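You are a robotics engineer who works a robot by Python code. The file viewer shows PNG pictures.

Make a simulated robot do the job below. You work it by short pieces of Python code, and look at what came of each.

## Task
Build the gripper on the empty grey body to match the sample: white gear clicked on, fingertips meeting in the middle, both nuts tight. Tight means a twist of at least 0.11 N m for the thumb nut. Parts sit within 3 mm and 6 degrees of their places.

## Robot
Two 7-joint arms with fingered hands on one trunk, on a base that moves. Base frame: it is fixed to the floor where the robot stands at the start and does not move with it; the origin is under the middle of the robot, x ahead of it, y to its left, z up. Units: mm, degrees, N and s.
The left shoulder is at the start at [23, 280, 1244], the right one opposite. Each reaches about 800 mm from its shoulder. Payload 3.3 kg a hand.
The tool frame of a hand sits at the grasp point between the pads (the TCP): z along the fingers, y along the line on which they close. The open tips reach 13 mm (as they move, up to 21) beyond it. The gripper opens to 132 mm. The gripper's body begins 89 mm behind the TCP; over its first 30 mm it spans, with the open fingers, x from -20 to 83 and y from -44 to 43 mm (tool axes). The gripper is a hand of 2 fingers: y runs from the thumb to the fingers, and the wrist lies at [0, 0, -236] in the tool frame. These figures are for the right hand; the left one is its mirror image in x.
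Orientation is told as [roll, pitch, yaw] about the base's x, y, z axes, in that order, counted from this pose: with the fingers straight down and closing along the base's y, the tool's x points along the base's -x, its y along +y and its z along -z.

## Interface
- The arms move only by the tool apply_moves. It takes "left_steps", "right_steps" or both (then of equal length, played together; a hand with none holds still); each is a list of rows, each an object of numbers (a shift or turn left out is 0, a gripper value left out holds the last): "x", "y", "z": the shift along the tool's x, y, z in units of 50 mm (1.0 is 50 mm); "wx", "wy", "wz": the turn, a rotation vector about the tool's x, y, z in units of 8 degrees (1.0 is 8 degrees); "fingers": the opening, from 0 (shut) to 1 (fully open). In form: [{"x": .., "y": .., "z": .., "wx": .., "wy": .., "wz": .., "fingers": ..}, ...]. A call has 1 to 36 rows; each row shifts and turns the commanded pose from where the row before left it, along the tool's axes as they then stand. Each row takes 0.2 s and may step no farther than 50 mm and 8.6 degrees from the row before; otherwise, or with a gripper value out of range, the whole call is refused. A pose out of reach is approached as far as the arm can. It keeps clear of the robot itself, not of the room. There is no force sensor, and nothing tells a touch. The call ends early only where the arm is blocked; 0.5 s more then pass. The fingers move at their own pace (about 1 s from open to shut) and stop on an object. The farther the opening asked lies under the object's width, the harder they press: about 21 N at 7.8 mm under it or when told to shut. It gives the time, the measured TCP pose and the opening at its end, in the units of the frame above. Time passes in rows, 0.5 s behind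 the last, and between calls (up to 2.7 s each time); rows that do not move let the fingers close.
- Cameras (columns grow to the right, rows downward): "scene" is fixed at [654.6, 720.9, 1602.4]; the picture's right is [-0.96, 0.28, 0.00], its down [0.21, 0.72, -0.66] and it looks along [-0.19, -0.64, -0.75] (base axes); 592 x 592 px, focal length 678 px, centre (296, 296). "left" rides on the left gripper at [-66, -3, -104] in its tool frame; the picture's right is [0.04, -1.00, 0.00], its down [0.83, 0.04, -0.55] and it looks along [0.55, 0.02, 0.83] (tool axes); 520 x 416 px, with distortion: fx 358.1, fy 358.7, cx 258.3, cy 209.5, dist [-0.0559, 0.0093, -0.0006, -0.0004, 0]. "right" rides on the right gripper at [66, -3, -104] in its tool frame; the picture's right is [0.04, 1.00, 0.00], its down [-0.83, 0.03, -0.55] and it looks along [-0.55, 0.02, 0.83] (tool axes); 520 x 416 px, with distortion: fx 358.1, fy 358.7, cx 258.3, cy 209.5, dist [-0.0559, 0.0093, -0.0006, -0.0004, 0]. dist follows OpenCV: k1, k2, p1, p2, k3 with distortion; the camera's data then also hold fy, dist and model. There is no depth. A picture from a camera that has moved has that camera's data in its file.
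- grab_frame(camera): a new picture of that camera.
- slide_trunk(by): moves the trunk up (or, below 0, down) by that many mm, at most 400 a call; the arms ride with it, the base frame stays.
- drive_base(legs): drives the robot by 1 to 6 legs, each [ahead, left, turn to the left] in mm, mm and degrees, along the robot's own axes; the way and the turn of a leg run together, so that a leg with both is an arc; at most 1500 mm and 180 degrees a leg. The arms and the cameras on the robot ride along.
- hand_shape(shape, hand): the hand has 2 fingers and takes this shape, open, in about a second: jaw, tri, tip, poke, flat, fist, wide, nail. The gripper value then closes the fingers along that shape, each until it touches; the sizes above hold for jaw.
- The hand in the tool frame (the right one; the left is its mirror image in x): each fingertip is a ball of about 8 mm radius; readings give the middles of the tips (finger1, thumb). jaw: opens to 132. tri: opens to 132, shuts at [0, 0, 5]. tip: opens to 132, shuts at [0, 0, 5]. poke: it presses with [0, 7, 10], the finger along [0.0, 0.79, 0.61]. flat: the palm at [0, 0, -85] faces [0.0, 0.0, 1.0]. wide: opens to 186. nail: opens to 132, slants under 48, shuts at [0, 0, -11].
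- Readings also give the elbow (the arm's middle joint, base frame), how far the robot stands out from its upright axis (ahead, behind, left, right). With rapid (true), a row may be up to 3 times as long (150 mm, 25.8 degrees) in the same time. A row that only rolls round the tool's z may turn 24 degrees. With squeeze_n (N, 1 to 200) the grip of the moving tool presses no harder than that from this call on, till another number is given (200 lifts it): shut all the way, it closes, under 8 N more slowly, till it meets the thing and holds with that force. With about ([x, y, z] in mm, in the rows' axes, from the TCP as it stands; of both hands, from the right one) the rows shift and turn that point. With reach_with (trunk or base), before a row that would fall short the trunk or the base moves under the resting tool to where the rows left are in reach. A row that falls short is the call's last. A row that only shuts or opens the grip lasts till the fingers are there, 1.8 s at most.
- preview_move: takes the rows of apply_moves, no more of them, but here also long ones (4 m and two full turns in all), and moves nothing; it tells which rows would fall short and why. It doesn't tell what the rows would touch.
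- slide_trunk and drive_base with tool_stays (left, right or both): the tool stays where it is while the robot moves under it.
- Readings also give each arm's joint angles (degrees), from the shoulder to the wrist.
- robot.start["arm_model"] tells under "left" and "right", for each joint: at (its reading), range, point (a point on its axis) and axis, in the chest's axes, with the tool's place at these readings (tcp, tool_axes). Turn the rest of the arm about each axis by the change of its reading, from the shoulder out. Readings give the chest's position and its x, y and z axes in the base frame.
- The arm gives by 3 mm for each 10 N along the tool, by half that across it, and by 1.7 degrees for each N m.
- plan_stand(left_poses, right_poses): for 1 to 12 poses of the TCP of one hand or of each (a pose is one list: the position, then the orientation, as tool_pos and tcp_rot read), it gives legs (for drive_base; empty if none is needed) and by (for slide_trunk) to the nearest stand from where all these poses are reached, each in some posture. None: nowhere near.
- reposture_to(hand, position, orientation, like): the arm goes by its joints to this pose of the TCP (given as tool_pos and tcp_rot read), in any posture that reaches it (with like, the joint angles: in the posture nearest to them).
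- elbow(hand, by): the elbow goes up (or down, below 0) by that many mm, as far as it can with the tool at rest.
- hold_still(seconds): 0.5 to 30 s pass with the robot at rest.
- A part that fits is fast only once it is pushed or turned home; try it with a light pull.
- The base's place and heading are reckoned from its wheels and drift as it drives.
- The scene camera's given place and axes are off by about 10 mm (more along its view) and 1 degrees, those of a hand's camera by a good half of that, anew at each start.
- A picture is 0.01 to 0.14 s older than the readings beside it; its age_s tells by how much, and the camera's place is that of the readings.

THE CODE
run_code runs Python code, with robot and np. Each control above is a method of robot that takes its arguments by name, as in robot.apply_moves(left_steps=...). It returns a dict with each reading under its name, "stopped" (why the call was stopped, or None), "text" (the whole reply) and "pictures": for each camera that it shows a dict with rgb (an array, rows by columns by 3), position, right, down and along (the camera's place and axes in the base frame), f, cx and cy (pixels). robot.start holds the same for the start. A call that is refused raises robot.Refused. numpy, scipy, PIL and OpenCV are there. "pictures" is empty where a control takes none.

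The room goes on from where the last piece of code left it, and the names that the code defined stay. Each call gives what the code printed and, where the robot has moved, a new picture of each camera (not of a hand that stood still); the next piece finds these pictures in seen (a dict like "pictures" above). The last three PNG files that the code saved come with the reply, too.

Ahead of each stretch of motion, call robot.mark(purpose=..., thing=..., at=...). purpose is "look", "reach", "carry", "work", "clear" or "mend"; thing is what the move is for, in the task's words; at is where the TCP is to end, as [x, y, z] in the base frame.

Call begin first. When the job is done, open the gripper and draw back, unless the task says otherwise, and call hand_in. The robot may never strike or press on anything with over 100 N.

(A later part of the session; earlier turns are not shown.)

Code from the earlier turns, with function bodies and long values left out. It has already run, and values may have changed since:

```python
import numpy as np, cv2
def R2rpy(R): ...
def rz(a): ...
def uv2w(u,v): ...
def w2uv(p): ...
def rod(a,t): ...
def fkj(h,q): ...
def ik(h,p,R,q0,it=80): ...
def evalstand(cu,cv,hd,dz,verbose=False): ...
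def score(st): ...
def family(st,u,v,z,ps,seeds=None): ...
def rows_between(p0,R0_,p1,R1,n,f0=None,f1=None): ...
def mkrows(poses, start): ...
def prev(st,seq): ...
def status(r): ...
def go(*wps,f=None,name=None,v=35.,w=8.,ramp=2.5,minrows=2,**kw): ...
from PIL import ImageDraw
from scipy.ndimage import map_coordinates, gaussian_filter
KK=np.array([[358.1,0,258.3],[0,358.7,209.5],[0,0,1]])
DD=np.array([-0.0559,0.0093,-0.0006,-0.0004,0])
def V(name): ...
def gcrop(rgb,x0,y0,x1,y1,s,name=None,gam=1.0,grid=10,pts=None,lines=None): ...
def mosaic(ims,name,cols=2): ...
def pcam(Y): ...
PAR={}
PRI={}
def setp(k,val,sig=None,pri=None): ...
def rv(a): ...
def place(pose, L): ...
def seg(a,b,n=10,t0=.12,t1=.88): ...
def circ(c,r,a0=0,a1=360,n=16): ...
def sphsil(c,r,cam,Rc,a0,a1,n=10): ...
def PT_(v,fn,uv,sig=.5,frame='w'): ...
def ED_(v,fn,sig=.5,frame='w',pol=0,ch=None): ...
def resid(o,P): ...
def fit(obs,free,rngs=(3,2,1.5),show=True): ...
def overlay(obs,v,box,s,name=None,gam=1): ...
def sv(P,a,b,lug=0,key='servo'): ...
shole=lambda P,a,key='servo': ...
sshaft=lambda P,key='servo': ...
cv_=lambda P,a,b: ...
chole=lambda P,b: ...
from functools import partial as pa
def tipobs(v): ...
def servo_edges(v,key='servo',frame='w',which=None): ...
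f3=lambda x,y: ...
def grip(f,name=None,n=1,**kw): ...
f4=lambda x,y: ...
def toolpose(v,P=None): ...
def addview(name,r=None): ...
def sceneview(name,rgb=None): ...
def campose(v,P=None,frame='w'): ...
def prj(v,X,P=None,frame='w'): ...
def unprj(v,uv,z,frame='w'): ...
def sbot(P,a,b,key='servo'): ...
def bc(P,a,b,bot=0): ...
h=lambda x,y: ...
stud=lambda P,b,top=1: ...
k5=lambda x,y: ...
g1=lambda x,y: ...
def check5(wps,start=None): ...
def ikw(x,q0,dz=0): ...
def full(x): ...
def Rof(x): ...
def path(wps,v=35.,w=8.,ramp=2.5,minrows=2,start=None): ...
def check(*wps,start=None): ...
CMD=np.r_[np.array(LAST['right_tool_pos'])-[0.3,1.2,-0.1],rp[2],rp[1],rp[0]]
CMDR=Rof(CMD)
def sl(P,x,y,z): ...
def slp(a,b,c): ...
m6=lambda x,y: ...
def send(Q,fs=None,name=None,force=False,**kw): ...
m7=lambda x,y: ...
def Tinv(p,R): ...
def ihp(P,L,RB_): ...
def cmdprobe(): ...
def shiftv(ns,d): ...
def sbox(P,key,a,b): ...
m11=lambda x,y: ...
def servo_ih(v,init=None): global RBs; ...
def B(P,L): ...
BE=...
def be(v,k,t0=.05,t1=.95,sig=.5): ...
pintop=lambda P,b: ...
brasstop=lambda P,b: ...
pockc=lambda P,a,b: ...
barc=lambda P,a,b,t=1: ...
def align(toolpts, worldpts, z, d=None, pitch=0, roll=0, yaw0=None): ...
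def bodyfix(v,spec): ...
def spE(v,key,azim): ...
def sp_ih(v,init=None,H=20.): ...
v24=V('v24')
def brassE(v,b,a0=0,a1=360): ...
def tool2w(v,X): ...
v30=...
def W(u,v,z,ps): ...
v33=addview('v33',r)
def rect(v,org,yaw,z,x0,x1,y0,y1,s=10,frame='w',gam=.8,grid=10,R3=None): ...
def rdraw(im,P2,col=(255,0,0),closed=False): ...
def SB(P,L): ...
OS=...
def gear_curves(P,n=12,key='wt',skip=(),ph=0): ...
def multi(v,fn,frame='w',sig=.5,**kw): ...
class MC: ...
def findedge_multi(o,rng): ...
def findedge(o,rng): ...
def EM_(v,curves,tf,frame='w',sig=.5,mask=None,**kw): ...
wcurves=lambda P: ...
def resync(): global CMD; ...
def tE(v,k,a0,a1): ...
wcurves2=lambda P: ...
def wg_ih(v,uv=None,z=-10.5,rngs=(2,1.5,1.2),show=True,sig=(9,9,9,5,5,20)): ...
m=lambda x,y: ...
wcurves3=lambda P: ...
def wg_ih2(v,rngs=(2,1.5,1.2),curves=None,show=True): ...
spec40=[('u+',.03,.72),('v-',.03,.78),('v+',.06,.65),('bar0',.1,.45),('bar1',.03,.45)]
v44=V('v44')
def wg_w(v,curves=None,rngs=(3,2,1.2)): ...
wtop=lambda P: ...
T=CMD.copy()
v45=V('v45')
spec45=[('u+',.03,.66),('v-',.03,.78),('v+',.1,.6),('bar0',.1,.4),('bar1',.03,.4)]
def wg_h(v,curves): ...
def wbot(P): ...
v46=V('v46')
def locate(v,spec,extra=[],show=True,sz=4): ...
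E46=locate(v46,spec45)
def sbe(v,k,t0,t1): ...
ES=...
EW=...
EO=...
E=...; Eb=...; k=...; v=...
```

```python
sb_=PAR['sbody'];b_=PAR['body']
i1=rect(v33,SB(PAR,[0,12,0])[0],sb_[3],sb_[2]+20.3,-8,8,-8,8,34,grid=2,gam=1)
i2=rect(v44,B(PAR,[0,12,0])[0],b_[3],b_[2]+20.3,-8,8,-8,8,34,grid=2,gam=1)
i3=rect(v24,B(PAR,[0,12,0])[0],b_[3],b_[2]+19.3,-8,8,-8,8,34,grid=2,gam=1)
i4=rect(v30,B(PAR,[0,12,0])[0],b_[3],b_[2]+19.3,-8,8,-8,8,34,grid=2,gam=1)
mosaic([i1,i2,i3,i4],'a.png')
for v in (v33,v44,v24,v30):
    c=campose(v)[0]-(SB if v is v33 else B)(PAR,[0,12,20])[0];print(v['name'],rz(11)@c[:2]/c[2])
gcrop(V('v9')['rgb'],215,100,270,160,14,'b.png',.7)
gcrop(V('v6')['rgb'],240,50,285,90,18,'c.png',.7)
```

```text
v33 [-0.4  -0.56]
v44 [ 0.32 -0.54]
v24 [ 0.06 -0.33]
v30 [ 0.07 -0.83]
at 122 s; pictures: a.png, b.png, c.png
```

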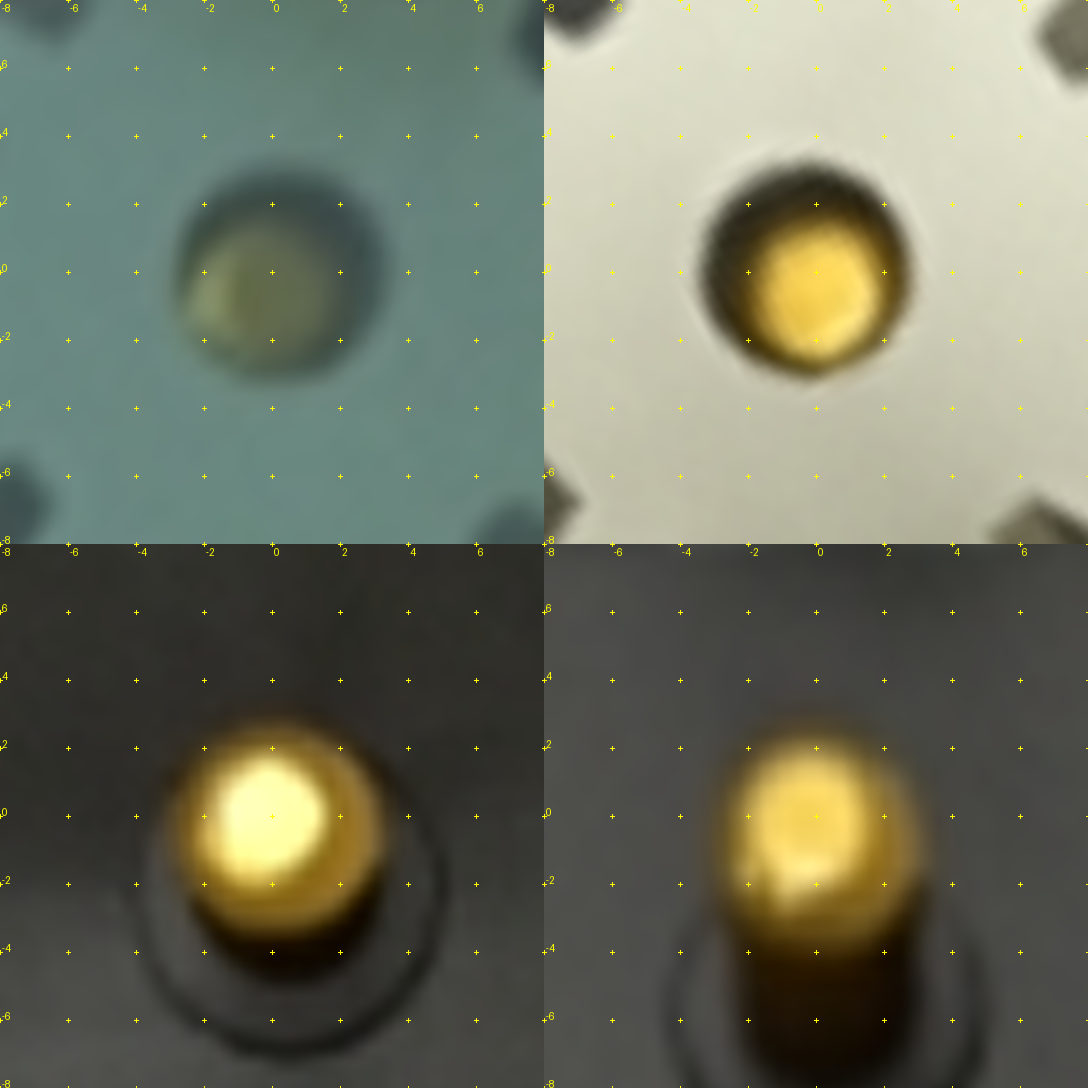

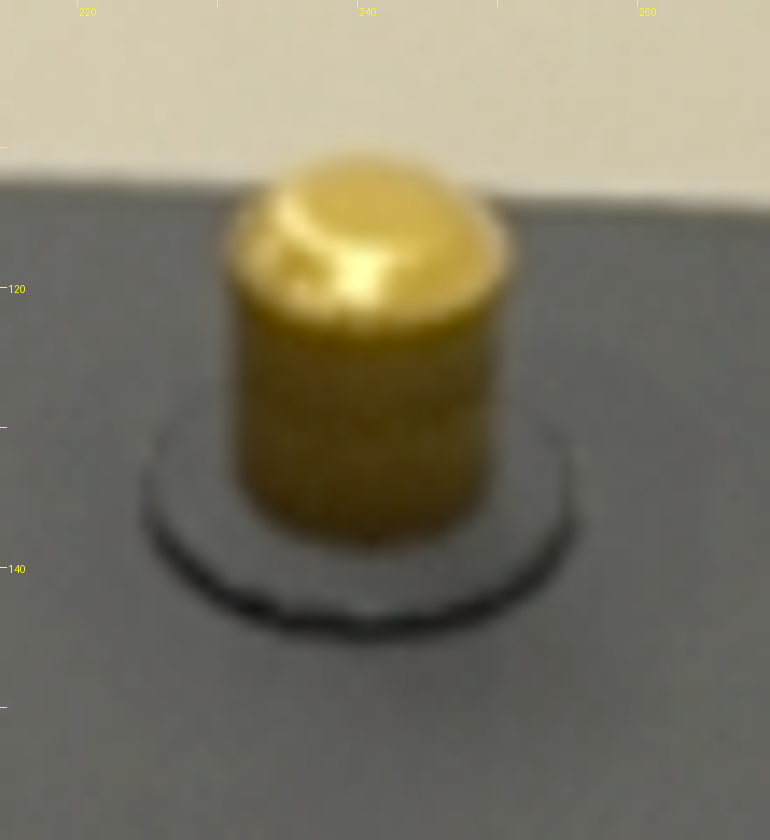

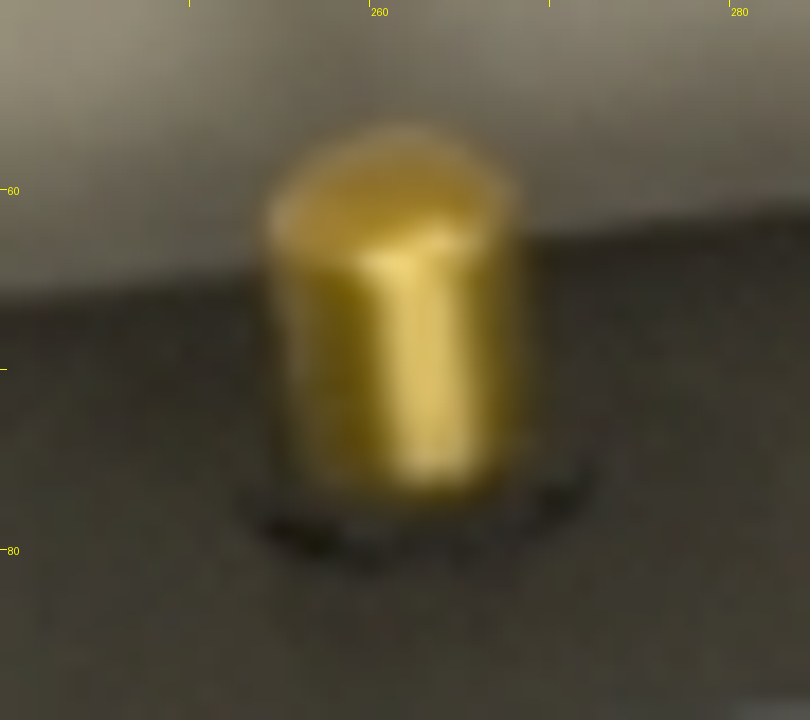

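```python
T=np.array([625.4,183.0,911,103.8,0,0])
r=go(T,v=7,ramp=1.5,quiet=True)
r=grip(0.265,name='v49');v49=V('v49')
PAR['d_v49']=np.array([-.5,-.8,.5,0,0,0]);E49=locate(v49,spec40)
setp('wgw',[625.5,183.0,909.2,194,0,0],[3,3,3,10,.3,.3]);E=wg_w(v49)
i0=rect(v49,B(PAR,[0,12,0])[0],b_[3],b_[2]+20.3,-8,8,-8,8,34,grid=2,gam=1)
T[2]=897.6;T[3]=PAR['wgw'][3]-90;T[:2]+=-0.3*Rof(T)[:2,0]
r=go(T,v=5,ramp=1.5,name='v50')
r=grip(0.0,name='v51',squeeze_n=7)
T[2]+=3.5
r=go(T,v=1.5,ramp=1,name='v52')
ims=[i0]
for n in ('v50','v51','v52'):
    v=V(n);PAR['d_'+n]=np.array([.2,.2,.5,0,0,0]);locate(v,spec45)
    setp('wgw',[625.5,183.0,909.2,194,0,0],[.2,.2,3,10,2,2]);E=wg_w(v,wcurves if n=='v50' else (lambda P:gear_curves(P,skip=(0,6,7,11))+[circ([0,0,0],P['wt'][5],n=14)]))
    ims.append(overlay(E,v,(205,160,335,285),4.2,None,.8))
mosaic(ims,'a.png')
```

```text
t 124.7 pos [626.3, 183.7, 912.1] rot [0.1, 0.1, 104.1] cmd [625.4 183.  911.  103.8   0.    0. ] err [0.9 0.7 1.1] w 35.7 tips [[-0.2, 25.8, -11.6], [1.1, -25.9, -10.7]] q [93.0, 51.4, -116.8, 119.2, -67.6, -10.4, -32.7] chest [296.6, 478.9, 1303.6]
d_v49 [-0.23  0.14  0.59 -0.01  0.02  0.07] +- [0.09 0.11 0.15 0.1  0.11 0.09]
rms {'v49': 0.28}
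wgw [625.63 182.54 909.81 193.77   0.06  -0.14] +- [0.08 0.21 0.35 0.1  0.22 0.22]
rms {'v49': 0.18}
t 126.0 pos [626.8, 182.8, 898.1] rot [0.1, 0.1, 104.1] cmd [625.33 183.29 897.6  103.77   0.     0.  ] err [ 1.47 -0.49  0.5 ] w 36.1 tips [[-0.2, 25.8, -11.6], [0.0, -25.6, -12.2]] q [90.8, 50.9, -117.3, 117.4, -65.9, -11.9, -34.1] chest [296.6, 479.0, 1303.6]
t 127.3 pos [626.7, 182.7, 898.1] rot [0.1, 0.1, 104.1] cmd [625.33 183.29 897.6  103.77   0.     0.  ] err [ 1.37 -0.59  0.5 ] w 23.8 tips [[0.2, 19.1, -10.6], [0.6, -20.7, -12.0]] q [90.8, 50.9, -117.3, 117.5, -65.8, -11.9, -34.1] chest [296.5, 478.9, 1303.6]
t 128.4 pos [626.7, 182.9, 900.8] rot [0.1, 0.1, 104.1] cmd [625.33 183.29 901.1  103.77   0.     0.  ] err [ 1.37 -0.39 -0.3 ] w 22.8 tips [[0.8, 17.1, -11.0], [0.6, -20.7, -12.0]] q [91.1, 51.0, -117.1, 117.7, -66.2, -11.7, -34.0] chest [296.5, 478.9, 1303.6]
d_v50 [-0.09 -0.14  0.74 -0.01  0.03  0.1 ] +- [0.07 0.09 0.13 0.1  0.11 0.09]
rms {'v50': 0.28}
wgw [625.41 182.79 909.38 193.74   0.23  -0.24] +- [0.05 0.14 0.21 0.11 0.24 0.25]
rms {'v50': 0.21}
d_v51 [-0.18 -0.14  0.66 -0.04  0.03  0.1 ] +- [0.07 0.1  0.13 0.1  0.11 0.09]
rms {'v51': 0.34}
wgw [626.17 183.06 909.12 193.52   0.25  -0.05] +- [0.06 0.15 0.22 0.11 0.28 0.39]
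rms {'v51': 0.21}
d_v52 [-0.09 -0.35 -0.83 -0.05  0.02  0.09] +- [0.07 0.08 0.14 0.1  0.11 0.08]
rms {'v52': 0.25}
wgw [626.26 183.06 909.13 193.44   0.34   0.19] +- [0.06 0.15 0.23 0.11 0.29 0.4 ]
rms {'v52': 0.2}
at 128 s; pictures: scene, right, a.png
```

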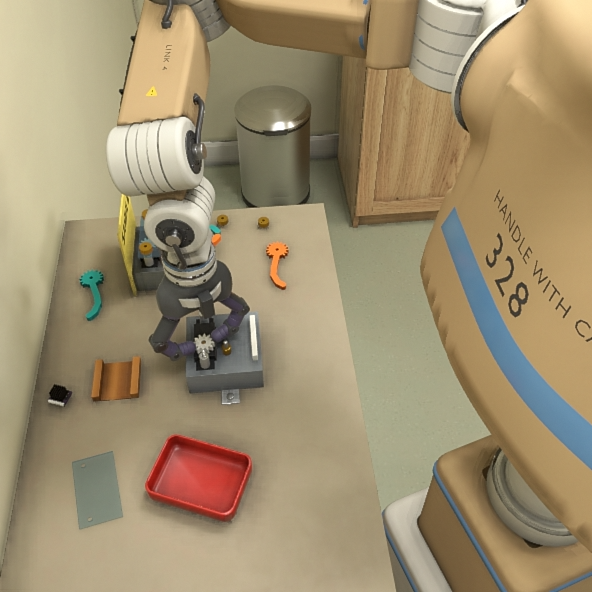

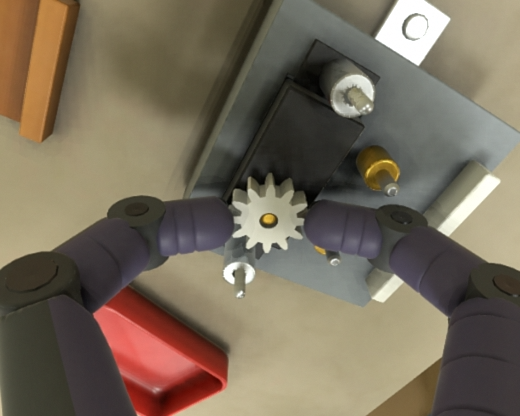

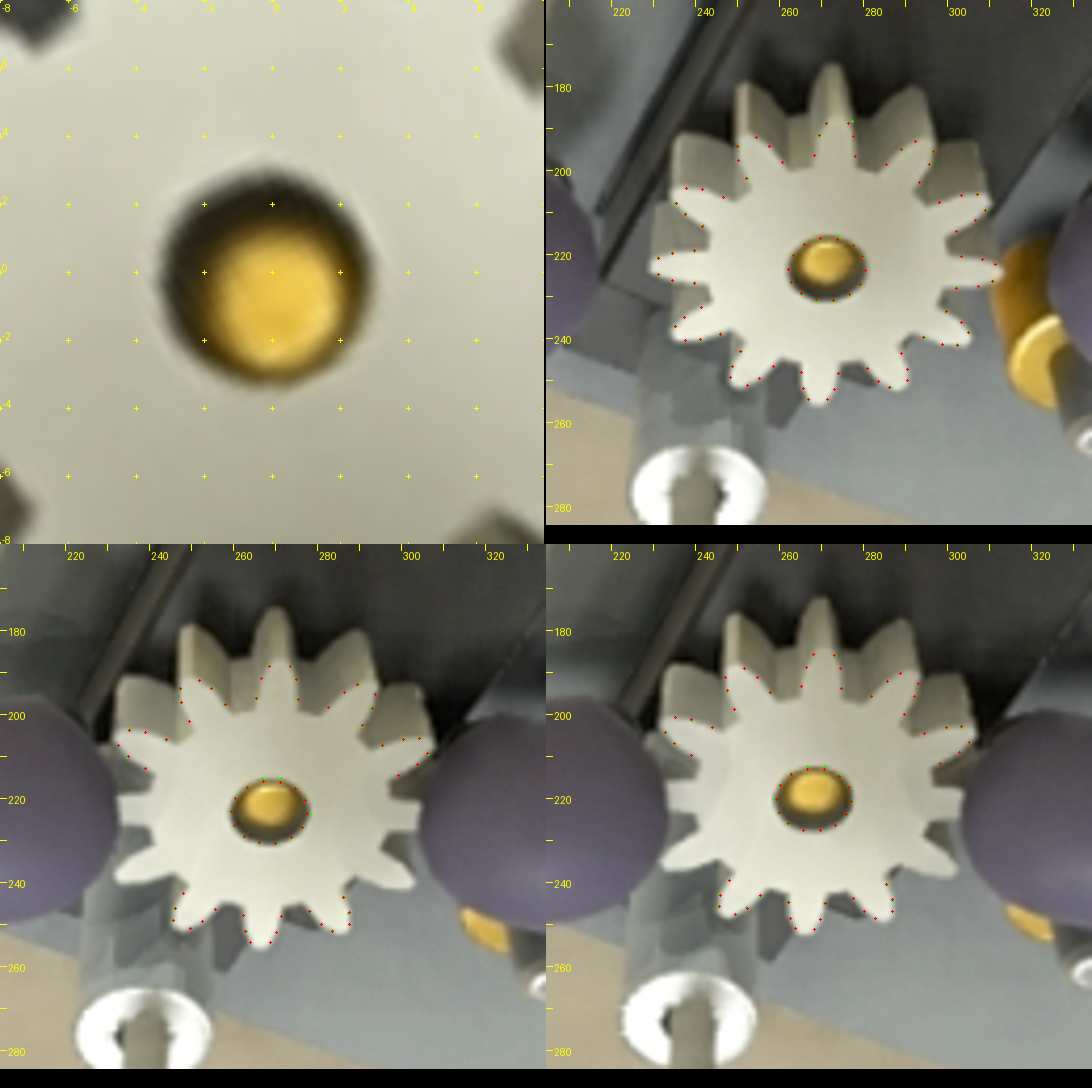

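```python
T[2]+=2.5
r=go(T,v=1.3,ramp=1,name='v53')
v=V('v53');PAR['d_v53']=PAR['d_v52'].copy();locate(v,spec45)
setp('wgw',[626.0,183.0,909.2,193.5,0,0],[.2,.2,3,10,2,2]);E=wg_w(v,(lambda P:gear_curves(P,skip=(0,6,7,11))+[circ([0,0,0],P['wt'][5],n=14)]),(4,2,1.2))
mosaic([gcrop(V(n)['rgb'],200,20,400,290,2.8,None,.7) for n in ('v51','v53')],'a.png')
overlay(E,v,(205,160,335,285),6,'b.png',.8)
```

```text
t 129.2 pos [626.4, 183.3, 903.9] rot [0.1, 0.1, 104.1] cmd [625.33 183.29 903.6  103.77   0.     0.  ] err [1.07 0.01 0.3 ] w 20.9 tips [[0.8, 17.1, -11.0], [0.6, -19.6, -10.9]] q [91.6, 51.2, -117.0, 118.1, -66.6, -11.4, -33.7] chest [296.5, 479.0, 1303.6]
d_v53 [ 0.18 -0.46 -0.14 -0.05  0.03  0.12] +- [0.08 0.09 0.14 0.1  0.11 0.08]
rms {'v53': 0.36}
wgw [626.39 182.97 909.18 193.49   0.57   0.22] +- [0.06 0.15 0.24 0.12 0.31 0.42]
rms {'v53': 0.21}
at 129 s; pictures: scene, right, a.png, b.png
```

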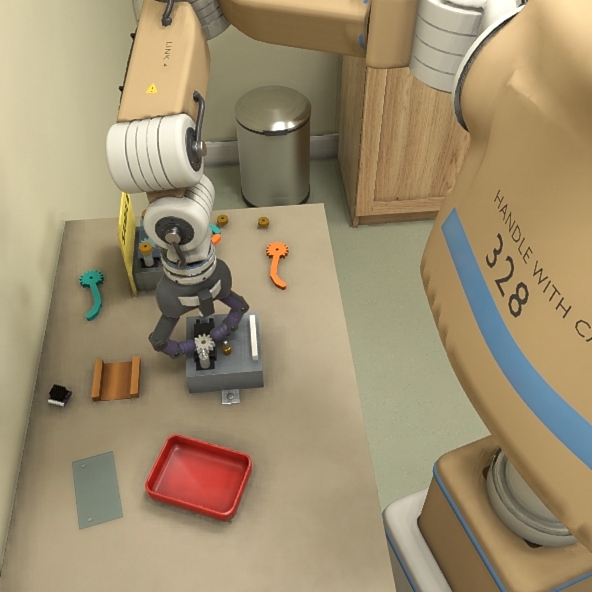

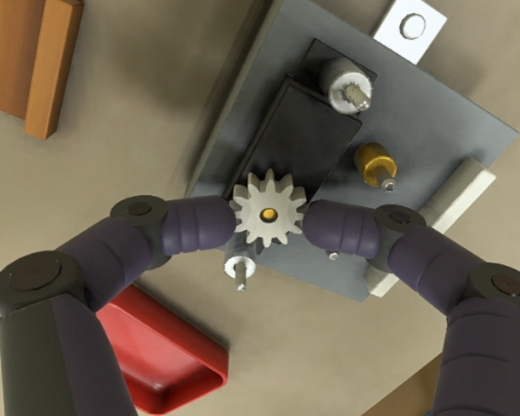

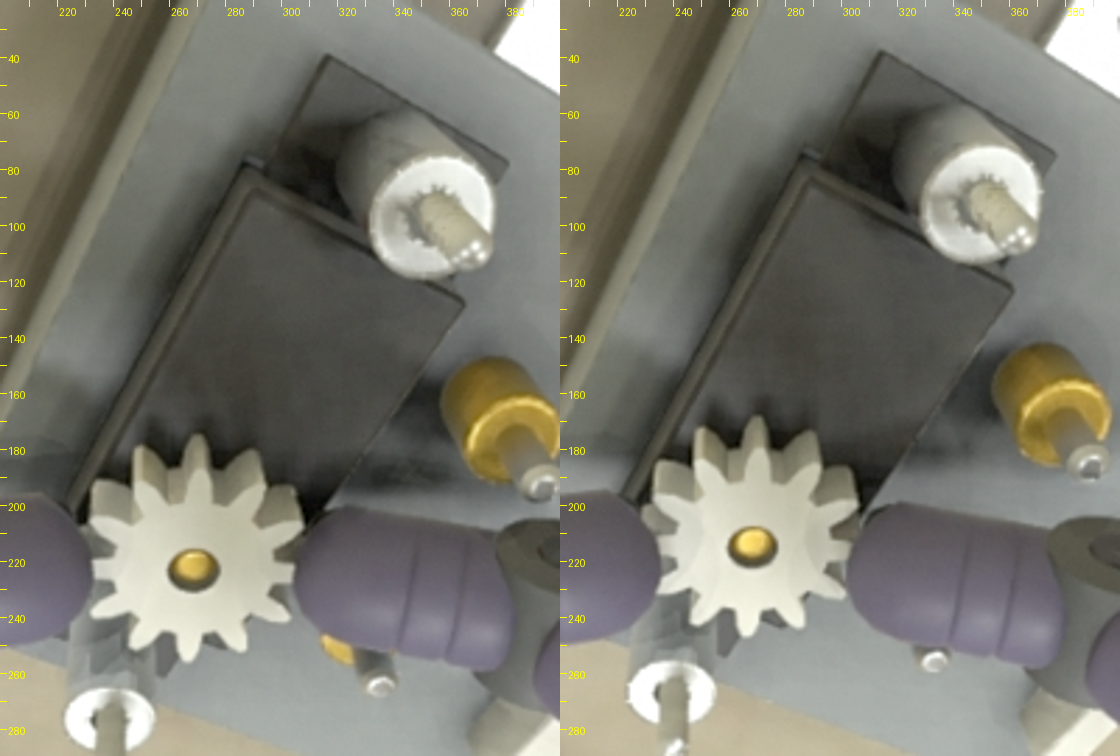

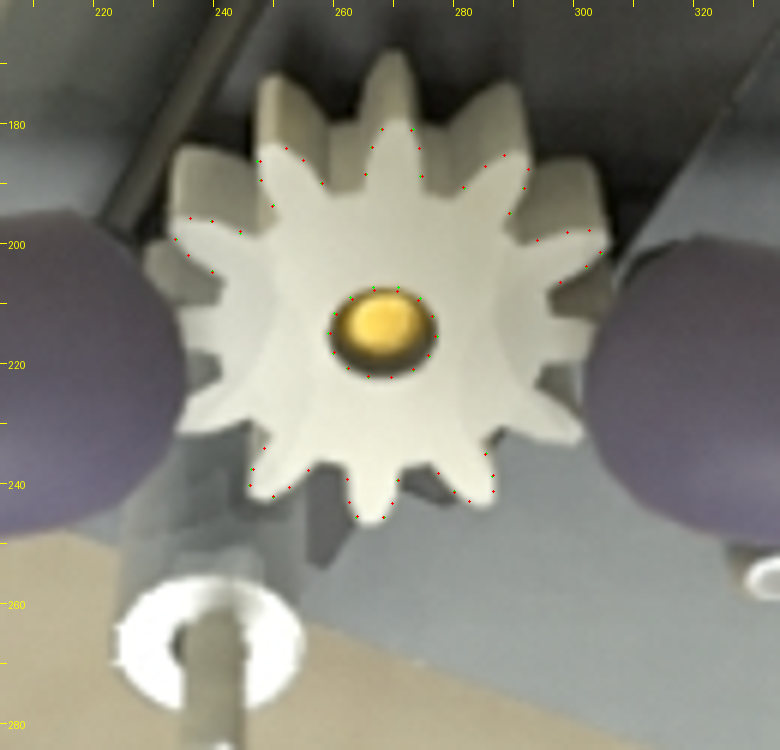

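```python
# finger model: origin at the hole, x axis = body u when mounted; sgn=+1 orange, -1 teal
setp('arm',[3.6,4.1,-2.0,-11.3,-39,-54,-67.5,-74,4.5],[2,2,2,2,1,1,1,1,.5])
def armpts(P,sg):
    a=P['arm'];return np.array([[0,0,0],[a[4],sg*a[0],0],[a[5],sg*a[1],0],[a[6],sg*a[2],0],[a[7],sg*a[3],0]])
def armcurves(P,sg,segs=(0,1,2,3),t0=.42,tip=True):
    A=armpts(P,sg);w=P['arm'][8];C=[]
    for i in segs:
        d=A[i+1]-A[i];d/=np.linalg.norm(d);n=np.array([-d[1],d[0],0])
        for s in (1,-1): C.append(seg(A[i]+s*w*n,A[i+1]+s*w*n,6 if i==0 else 3,t0 if i==0 else .25,.95 if i==0 else .75))
    if tip:
        d=A[4]-A[3];a=np.degrees(np.arctan2(d[1],d[0]));C.append(circ(A[4],w,a-70,a+70,6))
    return C
def fcurves(P,sg,skip=(),hole=True,**kw):
    return gear_curves(P,16,'ft',skip=tuple(skip)+((7,8,9) if sg>0 else (6,7,8,9)),ph=0 if sg>0 else 11.25)+armcurves(P,sg,**kw)+([circ([0,0,0],P['ft'][5],n=12)] if hole else [])
ORC=[1,0,-.6];TEC=[-.6,1,.3]
EA=[EM_(v33,pa(armcurves,sg=1),lambda P,L:SB(P,place(P['so'],L)),sig=.4,ch=[1,0,0]),EM_(v33,pa(armcurves,sg=-1),lambda P,L:SB(P,place(P['st']-[0,0,0,11.25],L)),sig=.4)]
fit(EA+EO,['arm'],(2,1.5))
setp('org',np.r_[uv2w(-110,-198.3),858.4,-96.7-11],[9,9,.01,20])
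EOr=[EM_(v33,pa(fcurves,sg=1),lambda P,L:place(P['org'],L),sig=.4,ch=[1,0,-.3])]
fit(EOr,['org'],(3,2,1.2))
overlay(EA+EOr,v33,(180,80,490,240),3.5,'a.png',.8)
def cap(v,uv,x):
    c,R=campose(v,None,'t');p=cv2.undistortPoints(np.array([[uv]],float),KK,DD)[0,0];d=R@np.array([p[0],p[1],1]);return c+d*(x-c[0])/d[0]
for nm,v,uvs in (('nail0',v45,[(183,210),(354,212),(69,263),(460,271)]),('nail22',V('v38'),[(133,209),(399,217),(28,270),(500,277)]),('jaw9',v24,[(202,205),(360,203),(98,258),(443,266)])):
    print(nm,[cap(v,uv,x).round(1) for uv,x in zip(uvs,(11,11,12.5,12.5))])
r=grip(0.25,quiet=True)
AL=23.0;a0=np.degrees(np.arctan2(PAR['arm'][0],PAR['arm'][4]))
gp=place(PAR['org'],[AL*np.cos(np.radians(a0)),AL*np.sin(np.radians(a0)),0])[0];gy=PAR['org'][3]+a0;print(gp,gy)
robot.mark(purpose='reach',thing='orange finger',at=[float(gp[0]),float(gp[1]),847])
r=go(np.r_[CMD[:2],925,CMD[3]],W(-35,-40,942,105),np.r_[gp[:2]+[6,8],905,gy+2],np.r_[gp[:2],872,gy],v=28,ramp=3,f=0.16,name='v54')
```

```text
arm [  3.72   4.27  -2.88 -10.81 -39.44 -53.39 -67.99 -73.6    4.53] +- [0.11 0.13 0.3  0.1  0.97 0.39 0.35 0.11 0.03]
rms {'v33': 0.35}
org [ 478.21   -2.77  858.4  -107.1 ] +- [0.04 0.04 0.01 0.07]
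rms {'v33': 0.26}
nail0 [array([ 11. , -26.5, -20.1]), array([ 11. ,  23.4, -19.1]), array([ 12.5, -48.4, -45.2]), array([ 12.5,  42.3, -45.6])]
nail22 [array([ 11. , -40.9, -20.2]), array([ 11. ,  36.3, -21.2]), array([ 12.5, -56.5, -47.9]), array([ 12.5,  51.2, -47.5])]
jaw9 [array([ 11. , -21.4, -17.2]), array([ 11. ,  26.5, -14. ]), array([ 12.5, -42.4, -43.2]), array([ 12.5,  38.9, -43.9])]
[487.    18.49 858.4 ] 67.51714044687866
t 133.5 pos [487.6, 16.5, 872.6] rot [0.3, 0.0, 67.7] cmd [487.    18.49 872.    67.52   0.     0.  ] err [ 0.6  -1.99  0.6 ] w 21.9 tips [[0.0, 17.9, -11.0], [0.4, -19.4, -10.9]] q [87.9, 97.4, -125.8, 124.9, -57.1, -20.3, -40.5] chest [294.5, 478.4, 1303.3]
at 133 s; pictures: scene, right, a.png
```

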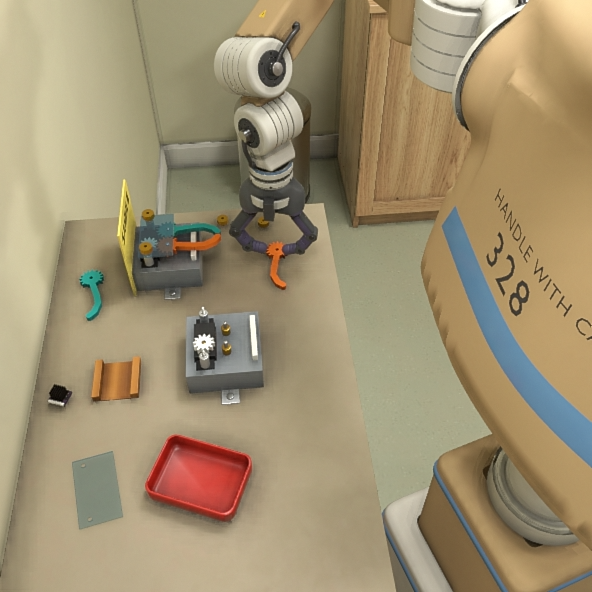

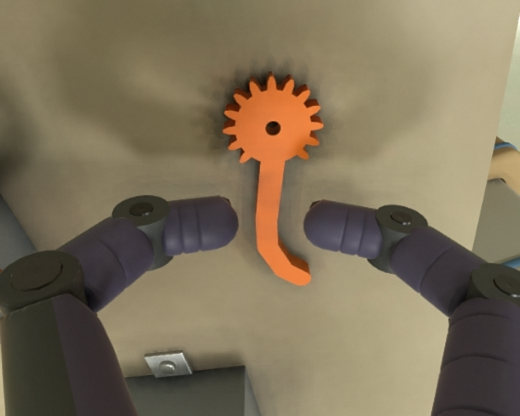

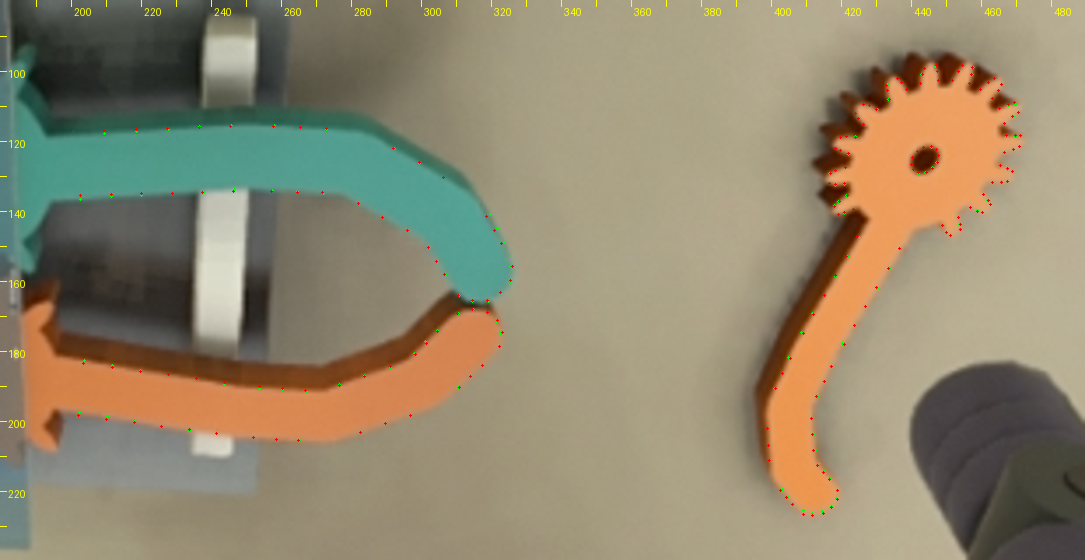

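```python
v54=V('v54')
def fingermask(v,U):
    im=v['_f'];ok=np.ones(len(U),bool)
    for dx,dy in ((0,0),(2.5,0),(-2.5,0),(0,2.5),(0,-2.5)):
        c=np.stack([map_coordinates(im[...,k],[U[:,1]+dy,U[:,0]+dx],order=1,mode='nearest') for k in range(3)],-1)
        ok&=~((c[:,2]>c[:,1]+3)&(c[:,0]>c[:,1]-3)&(c[:,0]<c[:,2]+14))
    return ok
RF=np.diag([1.,-1,-1])   # part x toward the camera side, part z up
def f_ih(v,sg,free=['ih'],rngs=(3,2,1.2),show=True,**kw):
    E=[EM_(v,pa(fcurves,sg=sg,**kw),lambda P,L:ihp(P,L,RF),'t',sig=.4,mask=fingermask,ch=[1,0,-.3] if sg>0 else None)]
    fit(E,free,rngs,show=show);return E
p0=unprj(v54,(272.7,127.8),14.3,'t');print(p0)
setp('ih',[*p0,0,0,a0-180],[9,9,.5,.1,.1,20])
E=f_ih(v54,1)
PRI['ft']=(PAR['ft'].copy(),np.array([.01,.3,.3,.3,.3,.5]))
fit(E+EOr+EA+EO,['ih','ft','arm','org'],(1.5,1.2))
a0=np.degrees(np.arctan2(PAR['arm'][0],PAR['arm'][4]))
print('grip point in tool',ihp(PAR,[AL*np.cos(np.radians(a0)),AL*np.sin(np.radians(a0)),0],RF),a0-180)
overlay(E,v54,(190,60,360,300),4.3,'a.png',.8)
```

```text
[23.59  0.18 14.3 ]
ih [23.14  0.24 15.41  0.01  0.02 -5.07] +- [0.08 0.03 0.2  0.09 0.09 0.04]
rms {'v54': 0.25}
ih [23.25  0.23 15.11  0.01  0.02 -5.09] +- [0.09 0.03 0.22 0.09 0.09 0.05]
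ft [13.4  18.08  1.54  1.3   0.92  2.56] +- [0.01 0.28 0.02 0.04 0.1  0.04]
arm [  3.82   4.23  -2.83 -10.74 -39.86 -53.52 -67.72 -73.49   4.53] +- [0.1  0.09 0.23 0.08 0.92 0.3  0.27 0.09 0.02]
org [ 478.2    -2.76  858.4  -107.12] +- [0.04 0.04 0.01 0.07]
rms {'v54': 0.22, 'v33': 0.29}
grip point in tool [[ 0.25  0.08 15.12]] -5.475678290315017
at 133 s; pictures: a.png
```

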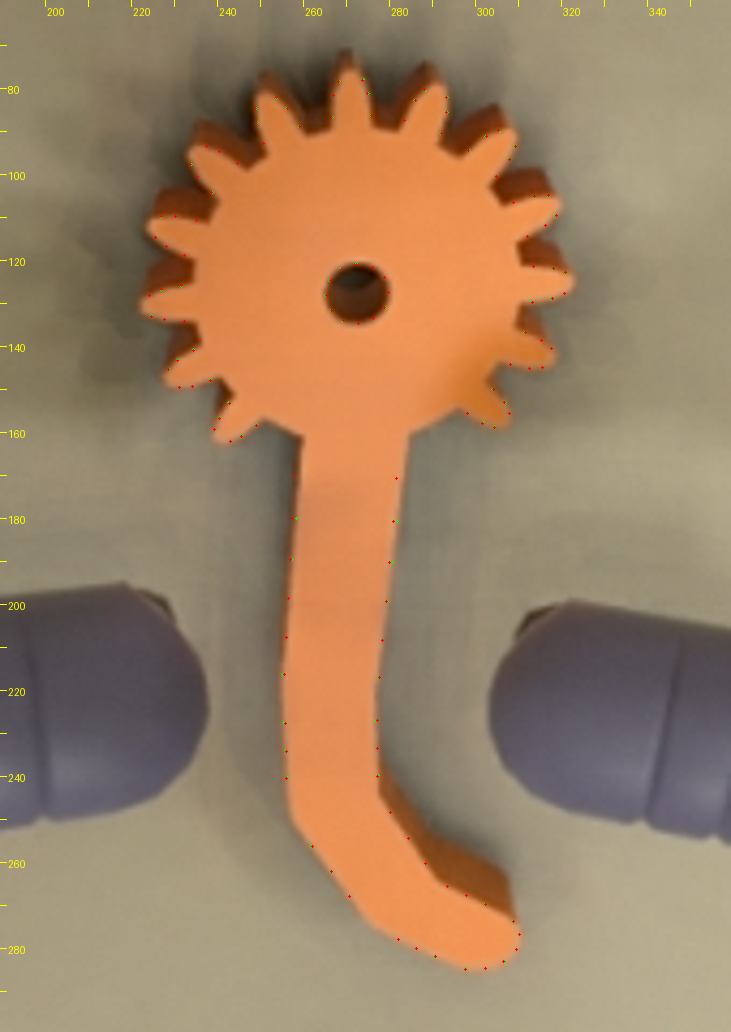

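```python
T=CMD.copy();T[:3]+=CMDR@np.array([0.2,0.3,26.7]);T[3]-=0.3
Q=path([T],v=9,ramp=1.5)
r=send(np.vstack([Q,Q[-1:]]),None,'v55')
r=grip(0.0,'v56',squeeze_n=5)
robot.mark(purpose='carry',thing='orange finger',at=[577,199,899])
T[2]+=20
r=go(T,v=8,ramp=1,name='v57')
ims=[]
setp('ih',[23.2,0,-11.3,0,0,-5.4],[9,9,9,5,5,20])
for n in ('v55','v56','v57'):
    v=V(n);E=f_ih(v,1,rngs=(4,3,2,1.2));ims.append(overlay(E,v,(190,85,360,330),2.4,None,.8))
mosaic(ims,'a.png',3)
```

```text
t 134.8 pos [488.5, 18.3, 847.2] rot [-0.1, 0.0, 67.2] cmd [486.65  18.42 845.3   67.22   0.     0.  ] err [ 1.85 -0.12  1.9 ] w 22.0 tips [[0.0, 17.9, -11.0], [-0.2, -19.5, -12.7]] q [84.1, 93.4, -130.3, 121.0, -47.5, -21.7, -42.4] chest [294.5, 478.5, 1303.3]
t 135.5 pos [488.3, 18.6, 847.1] rot [0.0, -0.1, 67.2] cmd [486.65  18.42 845.3   67.22   0.     0.  ] err [1.65 0.18 1.8 ] w 10.5 tips [[0.2, 11.7, -11.7], [-0.7, -12.7, -12.0]] q [84.1, 93.4, -130.4, 121.0, -47.5, -21.7, -42.4] chest [294.6, 478.5, 1303.3]
t 136.7 pos [487.7, 18.5, 865.9] rot [0.0, -0.1, 67.2] cmd [486.65  18.42 865.3   67.22   0.     0.  ] err [1.05 0.08 0.6 ] w 5.5 tips [[0.4, 9.3, -10.9], [-0.6, -11.6, -12.7]] q [85.9, 96.6, -126.1, 124.2, -54.3, -21.1, -40.7] chest [294.5, 478.4, 1303.3]
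ih [ 22.63   0.72 -10.1   -0.33  -0.07  -5.55] +- [0.12 0.03 0.26 0.19 0.14 0.04]
rms {'v55': 0.22}
ih [ 22.85  -0.76 -10.22  -0.3   -0.    -5.92] +- [0.12 0.03 0.26 0.19 0.14 0.04]
rms {'v56': 0.22}
ih [ 22.73  -1.64 -10.11  -1.59   0.73  -6.52] +- [0.12 0.03 0.26 0.19 0.14 0.04]
rms {'v57': 0.23}
at 137 s; pictures: scene, right, a.png
```

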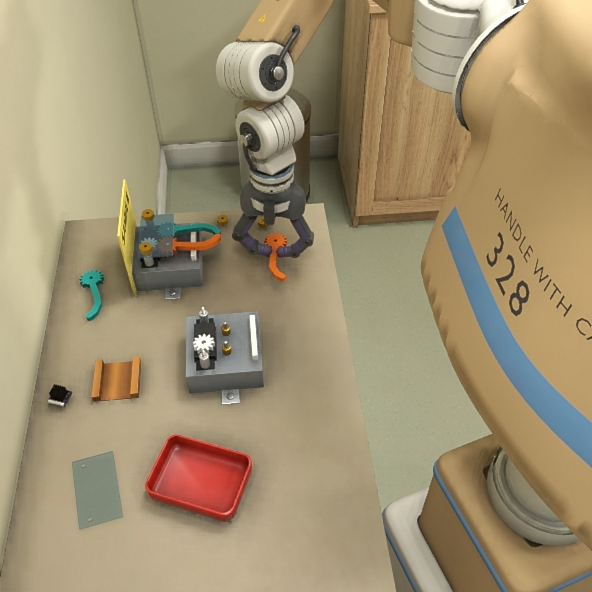

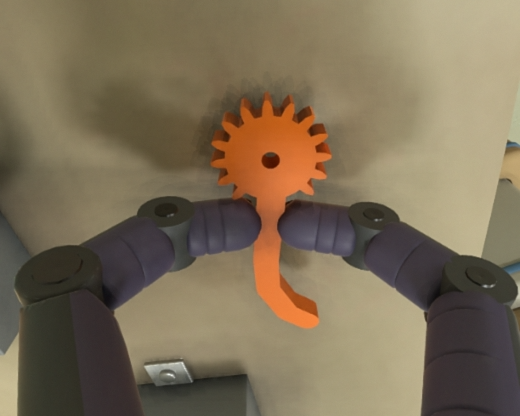

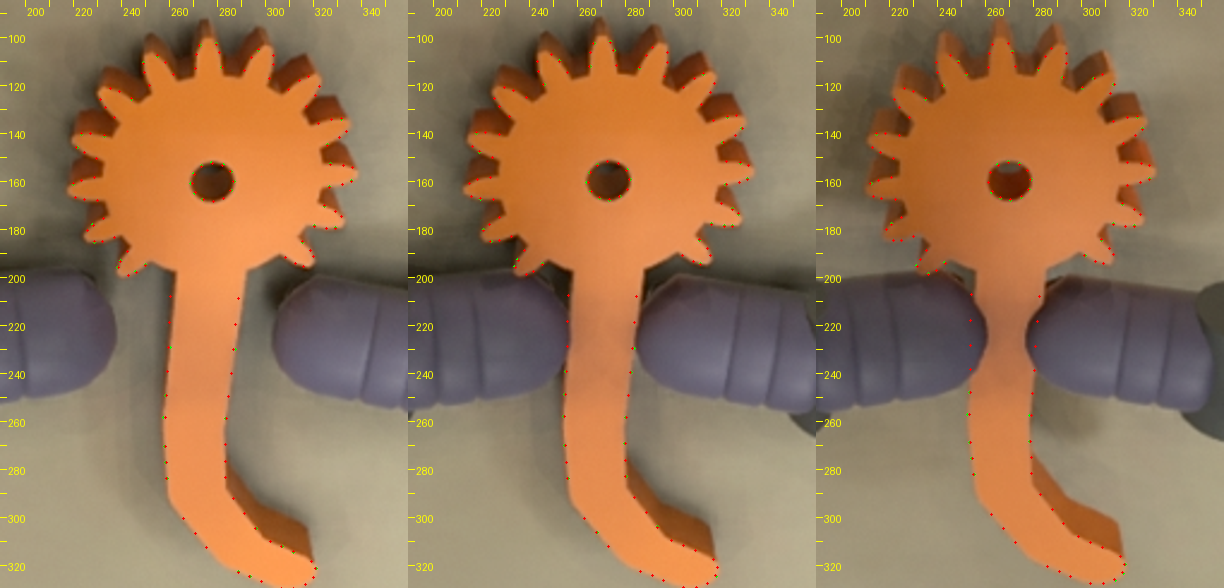

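```python
def falign(sg,z,ang,d=None,pitch=0,roll=0):
    L=np.array([[0,0,-8],[-20,0,-8.]])
    tp=ihp(PAR,L,RF);pin=pintop(PAR,sg)[0];a=np.radians(PAR['body'][3]+ang)
    wp=np.array([pin,pin-20*np.array([np.cos(a),np.sin(a),0])])
    return align(tp,wp,z,d,pitch,roll)
CMD_=CMD.copy();CMD[3]=160;T=falign(1,911.5,0.3,np.array([.1,.1,0,0,0,0]));CMD=CMD_;print(T)
Q=path([np.r_[CMD[:2]+[3,6],900,CMD[3]+6],np.r_[540,120,935,120],np.r_[T[:2],925,T[3]]],v=22,ramp=3)
Q2=path([T],v=5,ramp=1,start=Q[-1])
r=send(np.vstack([Q,Q2]),None,'v58');v58=V('v58')
E=f_ih(v58,1,rngs=(4,3,2,1.2))
overlay(E,v58,(90,0,450,340),3,'a.png',.8)
```

```text
[576.86 197.89 911.5  162.8    0.     0.  ]
t 141.1 pos [576.7, 198.5, 913.3] rot [0.0, -0.1, 162.6] cmd [576.86 197.89 911.5  162.8    0.     0.  ] err [-0.16  0.61  1.8 ] w 5.4 tips [[0.4, 9.3, -10.9], [-0.6, -11.6, -12.7]] q [89.3, 51.9, -113.7, 131.3, -71.4, -16.4, -79.9] chest [296.5, 478.6, 1300.4]
ih [ 22.77  -1.77 -10.15  -2.34   0.75  -6.61] +- [0.13 0.03 0.28 0.21 0.15 0.05]
rms {'v58': 0.29}
at 141 s; pictures: scene, right, a.png
```

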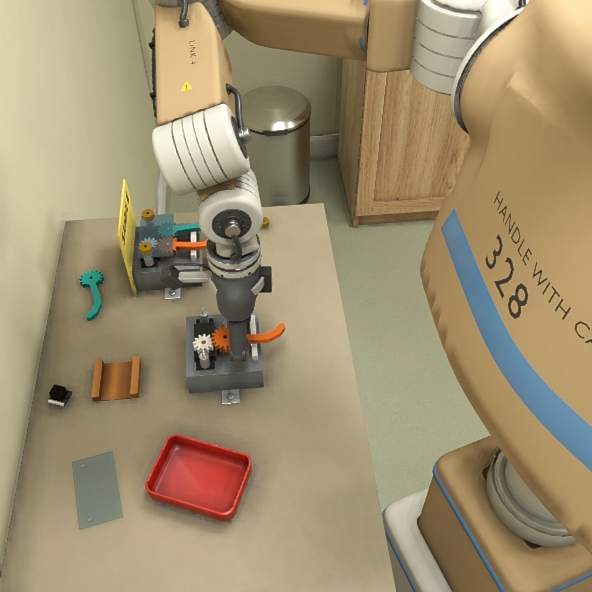

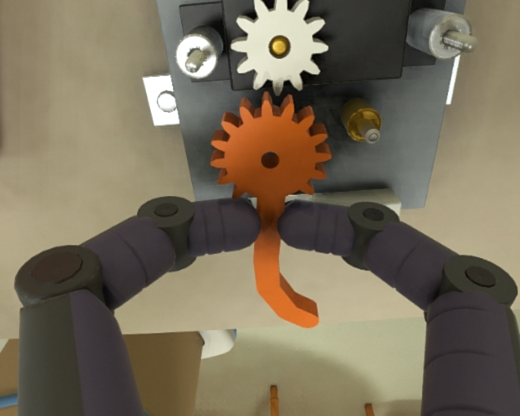

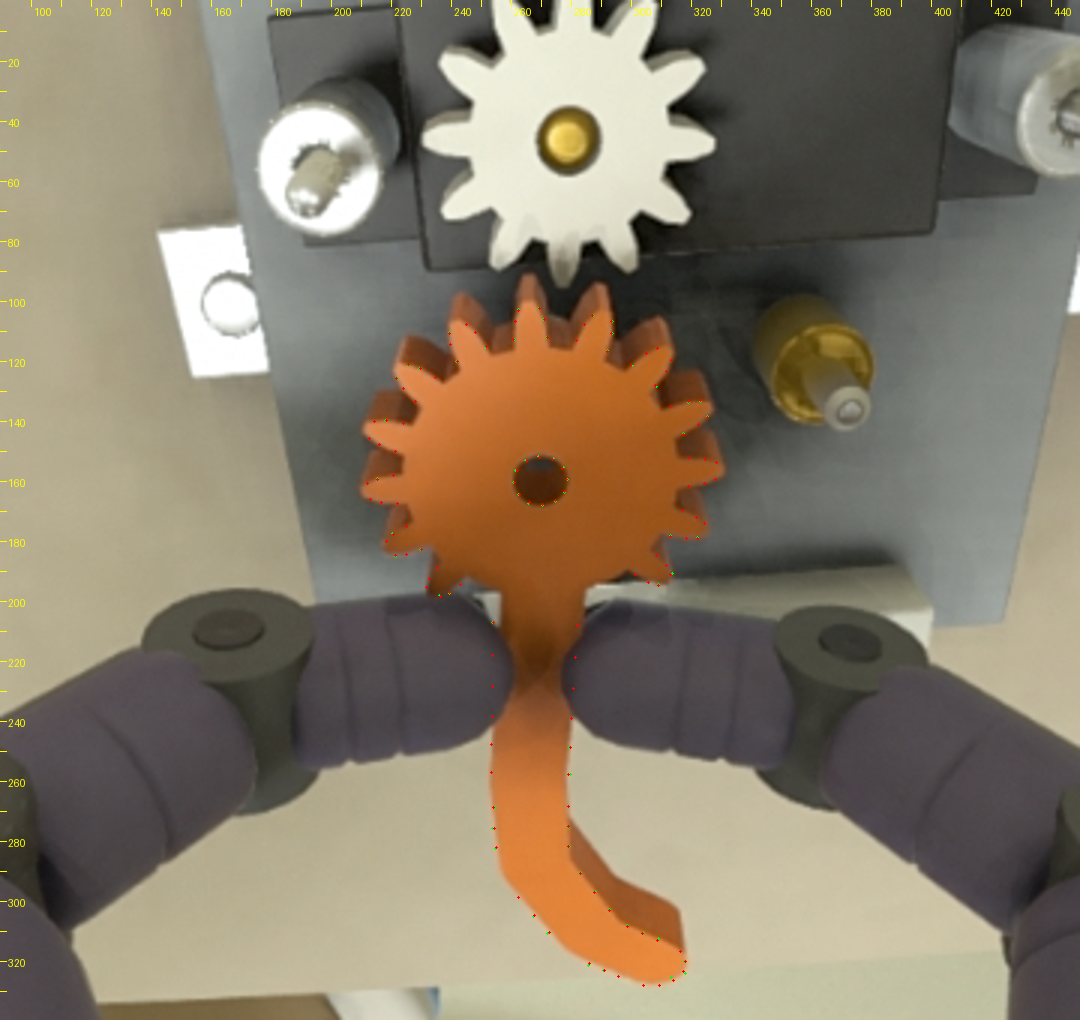

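```python
m=lambda x,y:(90+x/3-.5,y/3-.5)
O58=[PT_(v58,pa(pintop,b=-1),m(850,409),.4),PT_(v58,pa(stud,b=1),m(305,199),.7),PT_(v58,pa(stud,b=-1),(469,43.5),1.5)]
setp('d_v58',[0,0,0,0,0,0],[2,2,2,.1,.1,.1]);fit(O58,['d_v58'],(2,))
spec58=[('v+',.03,.42),('v+',.6,.85),('v-',.03,.42),('u-',.02,.12)]
E58=locate(v58,spec58,O58+[brassE(v58,-1,-60,80)][:0])
def frep(v,sg):
    hb=tool2w(v,ihp(PAR,[[0,0,-8],[0,0,0],[-20,0,0],[0,20,0]],RF));d=hb[1]-hb[2]
    print('hole bottom',hb[0],'pin',pintop(PAR,sg)[0],'angle',round(np.degrees(np.arctan2(d[1],d[0]))-PAR['body'][3],2),'top z',hb[1,2].round(2),'tilt',np.degrees((hb[2:,2]-hb[1,2])/20).round(1));return hb[0]
frep(v58,1)
setp('wgw',[626.0,183.0,909.0,193.5,0,0],[2,2,.2,10,.2,.2]);Ew=wg_w(v58,lambda P:gear_curves(P,skip=(0,5,6,7))+[circ([0,0,0],P['wt'][5],n=14)])
print('white in body',rz(-PAR['body'][3])@(PAR['wgw'][:2]-PAR['body'][:2]))
overlay(E58+Ew,v58,(130,0,490,240),3,'a.png',.8)
```

```text
d_v58 [-0.73  0.67 -1.15 -0.    0.01 -0.04] +- [0.2  0.12 0.39 0.1  0.1  0.1 ]
rms {'v58': 0.95}
d_v58 [-0.71  0.95 -0.05 -0.01  0.06  0.07] +- [0.18 0.07 0.12 0.11 0.11 0.08]
rms {'v58': 0.71}
hole bottom [598.45 193.48 913.58] pin [599.2  192.6  910.37] angle 0.45 top z 921.58 tilt [-0.6 -2.4]
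wgw [625.9  183.63 909.22 193.92   0.01  -0.01] +- [0.03 0.02 0.17 0.08 0.2  0.2 ]
rms {'v58': 0.22}
white in body [ 0.16 12.44]
at 141 s; pictures: a.png
```

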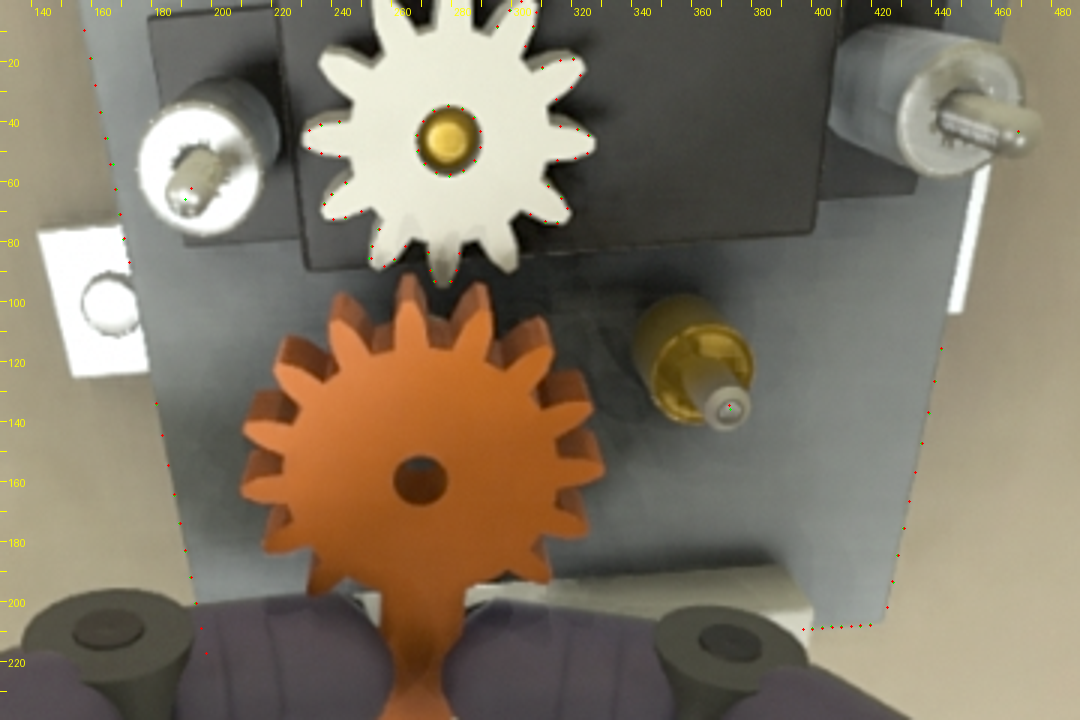

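```python
def zoom(v,X,r=12,s=11):
    u=prj(v,X)[0];x,y=int(round(u[0])),int(round(u[1]))
    im=gcrop(v['rgb'],x-r,y-r,x+r,y+r,s,None,.9,grid=5,pts=[([u],(255,0,0))]);ImageDraw.Draw(im).text((4,im.height-12),v['name']+' %.1f %.1f'%tuple(u),fill=(0,255,255));return im
ims=[zoom(V(n),X) for n,X in [('v58',pintop(PAR,-1)),('v58',stud(PAR,1)),('v58',stud(PAR,-1)),('v40',pintop(PAR,-1)),('v40',stud(PAR,1)),('v40',stud(PAR,-1)),('v30',pintop(PAR,1)),('v30',stud(PAR,1)),('v24',pintop(PAR,1)),('v24',pintop(PAR,-1)),('v21',stud(PAR,1)),('v21',stud(PAR,-1)),('v21',pintop(PAR,-1)),('v16',pintop(PAR,-1)),('v15',stud(PAR,-1)),('v53',pintop(PAR,1))]]
mosaic(ims,'a.png',4)
```

```text
at 141 s; pictures: a.png
```

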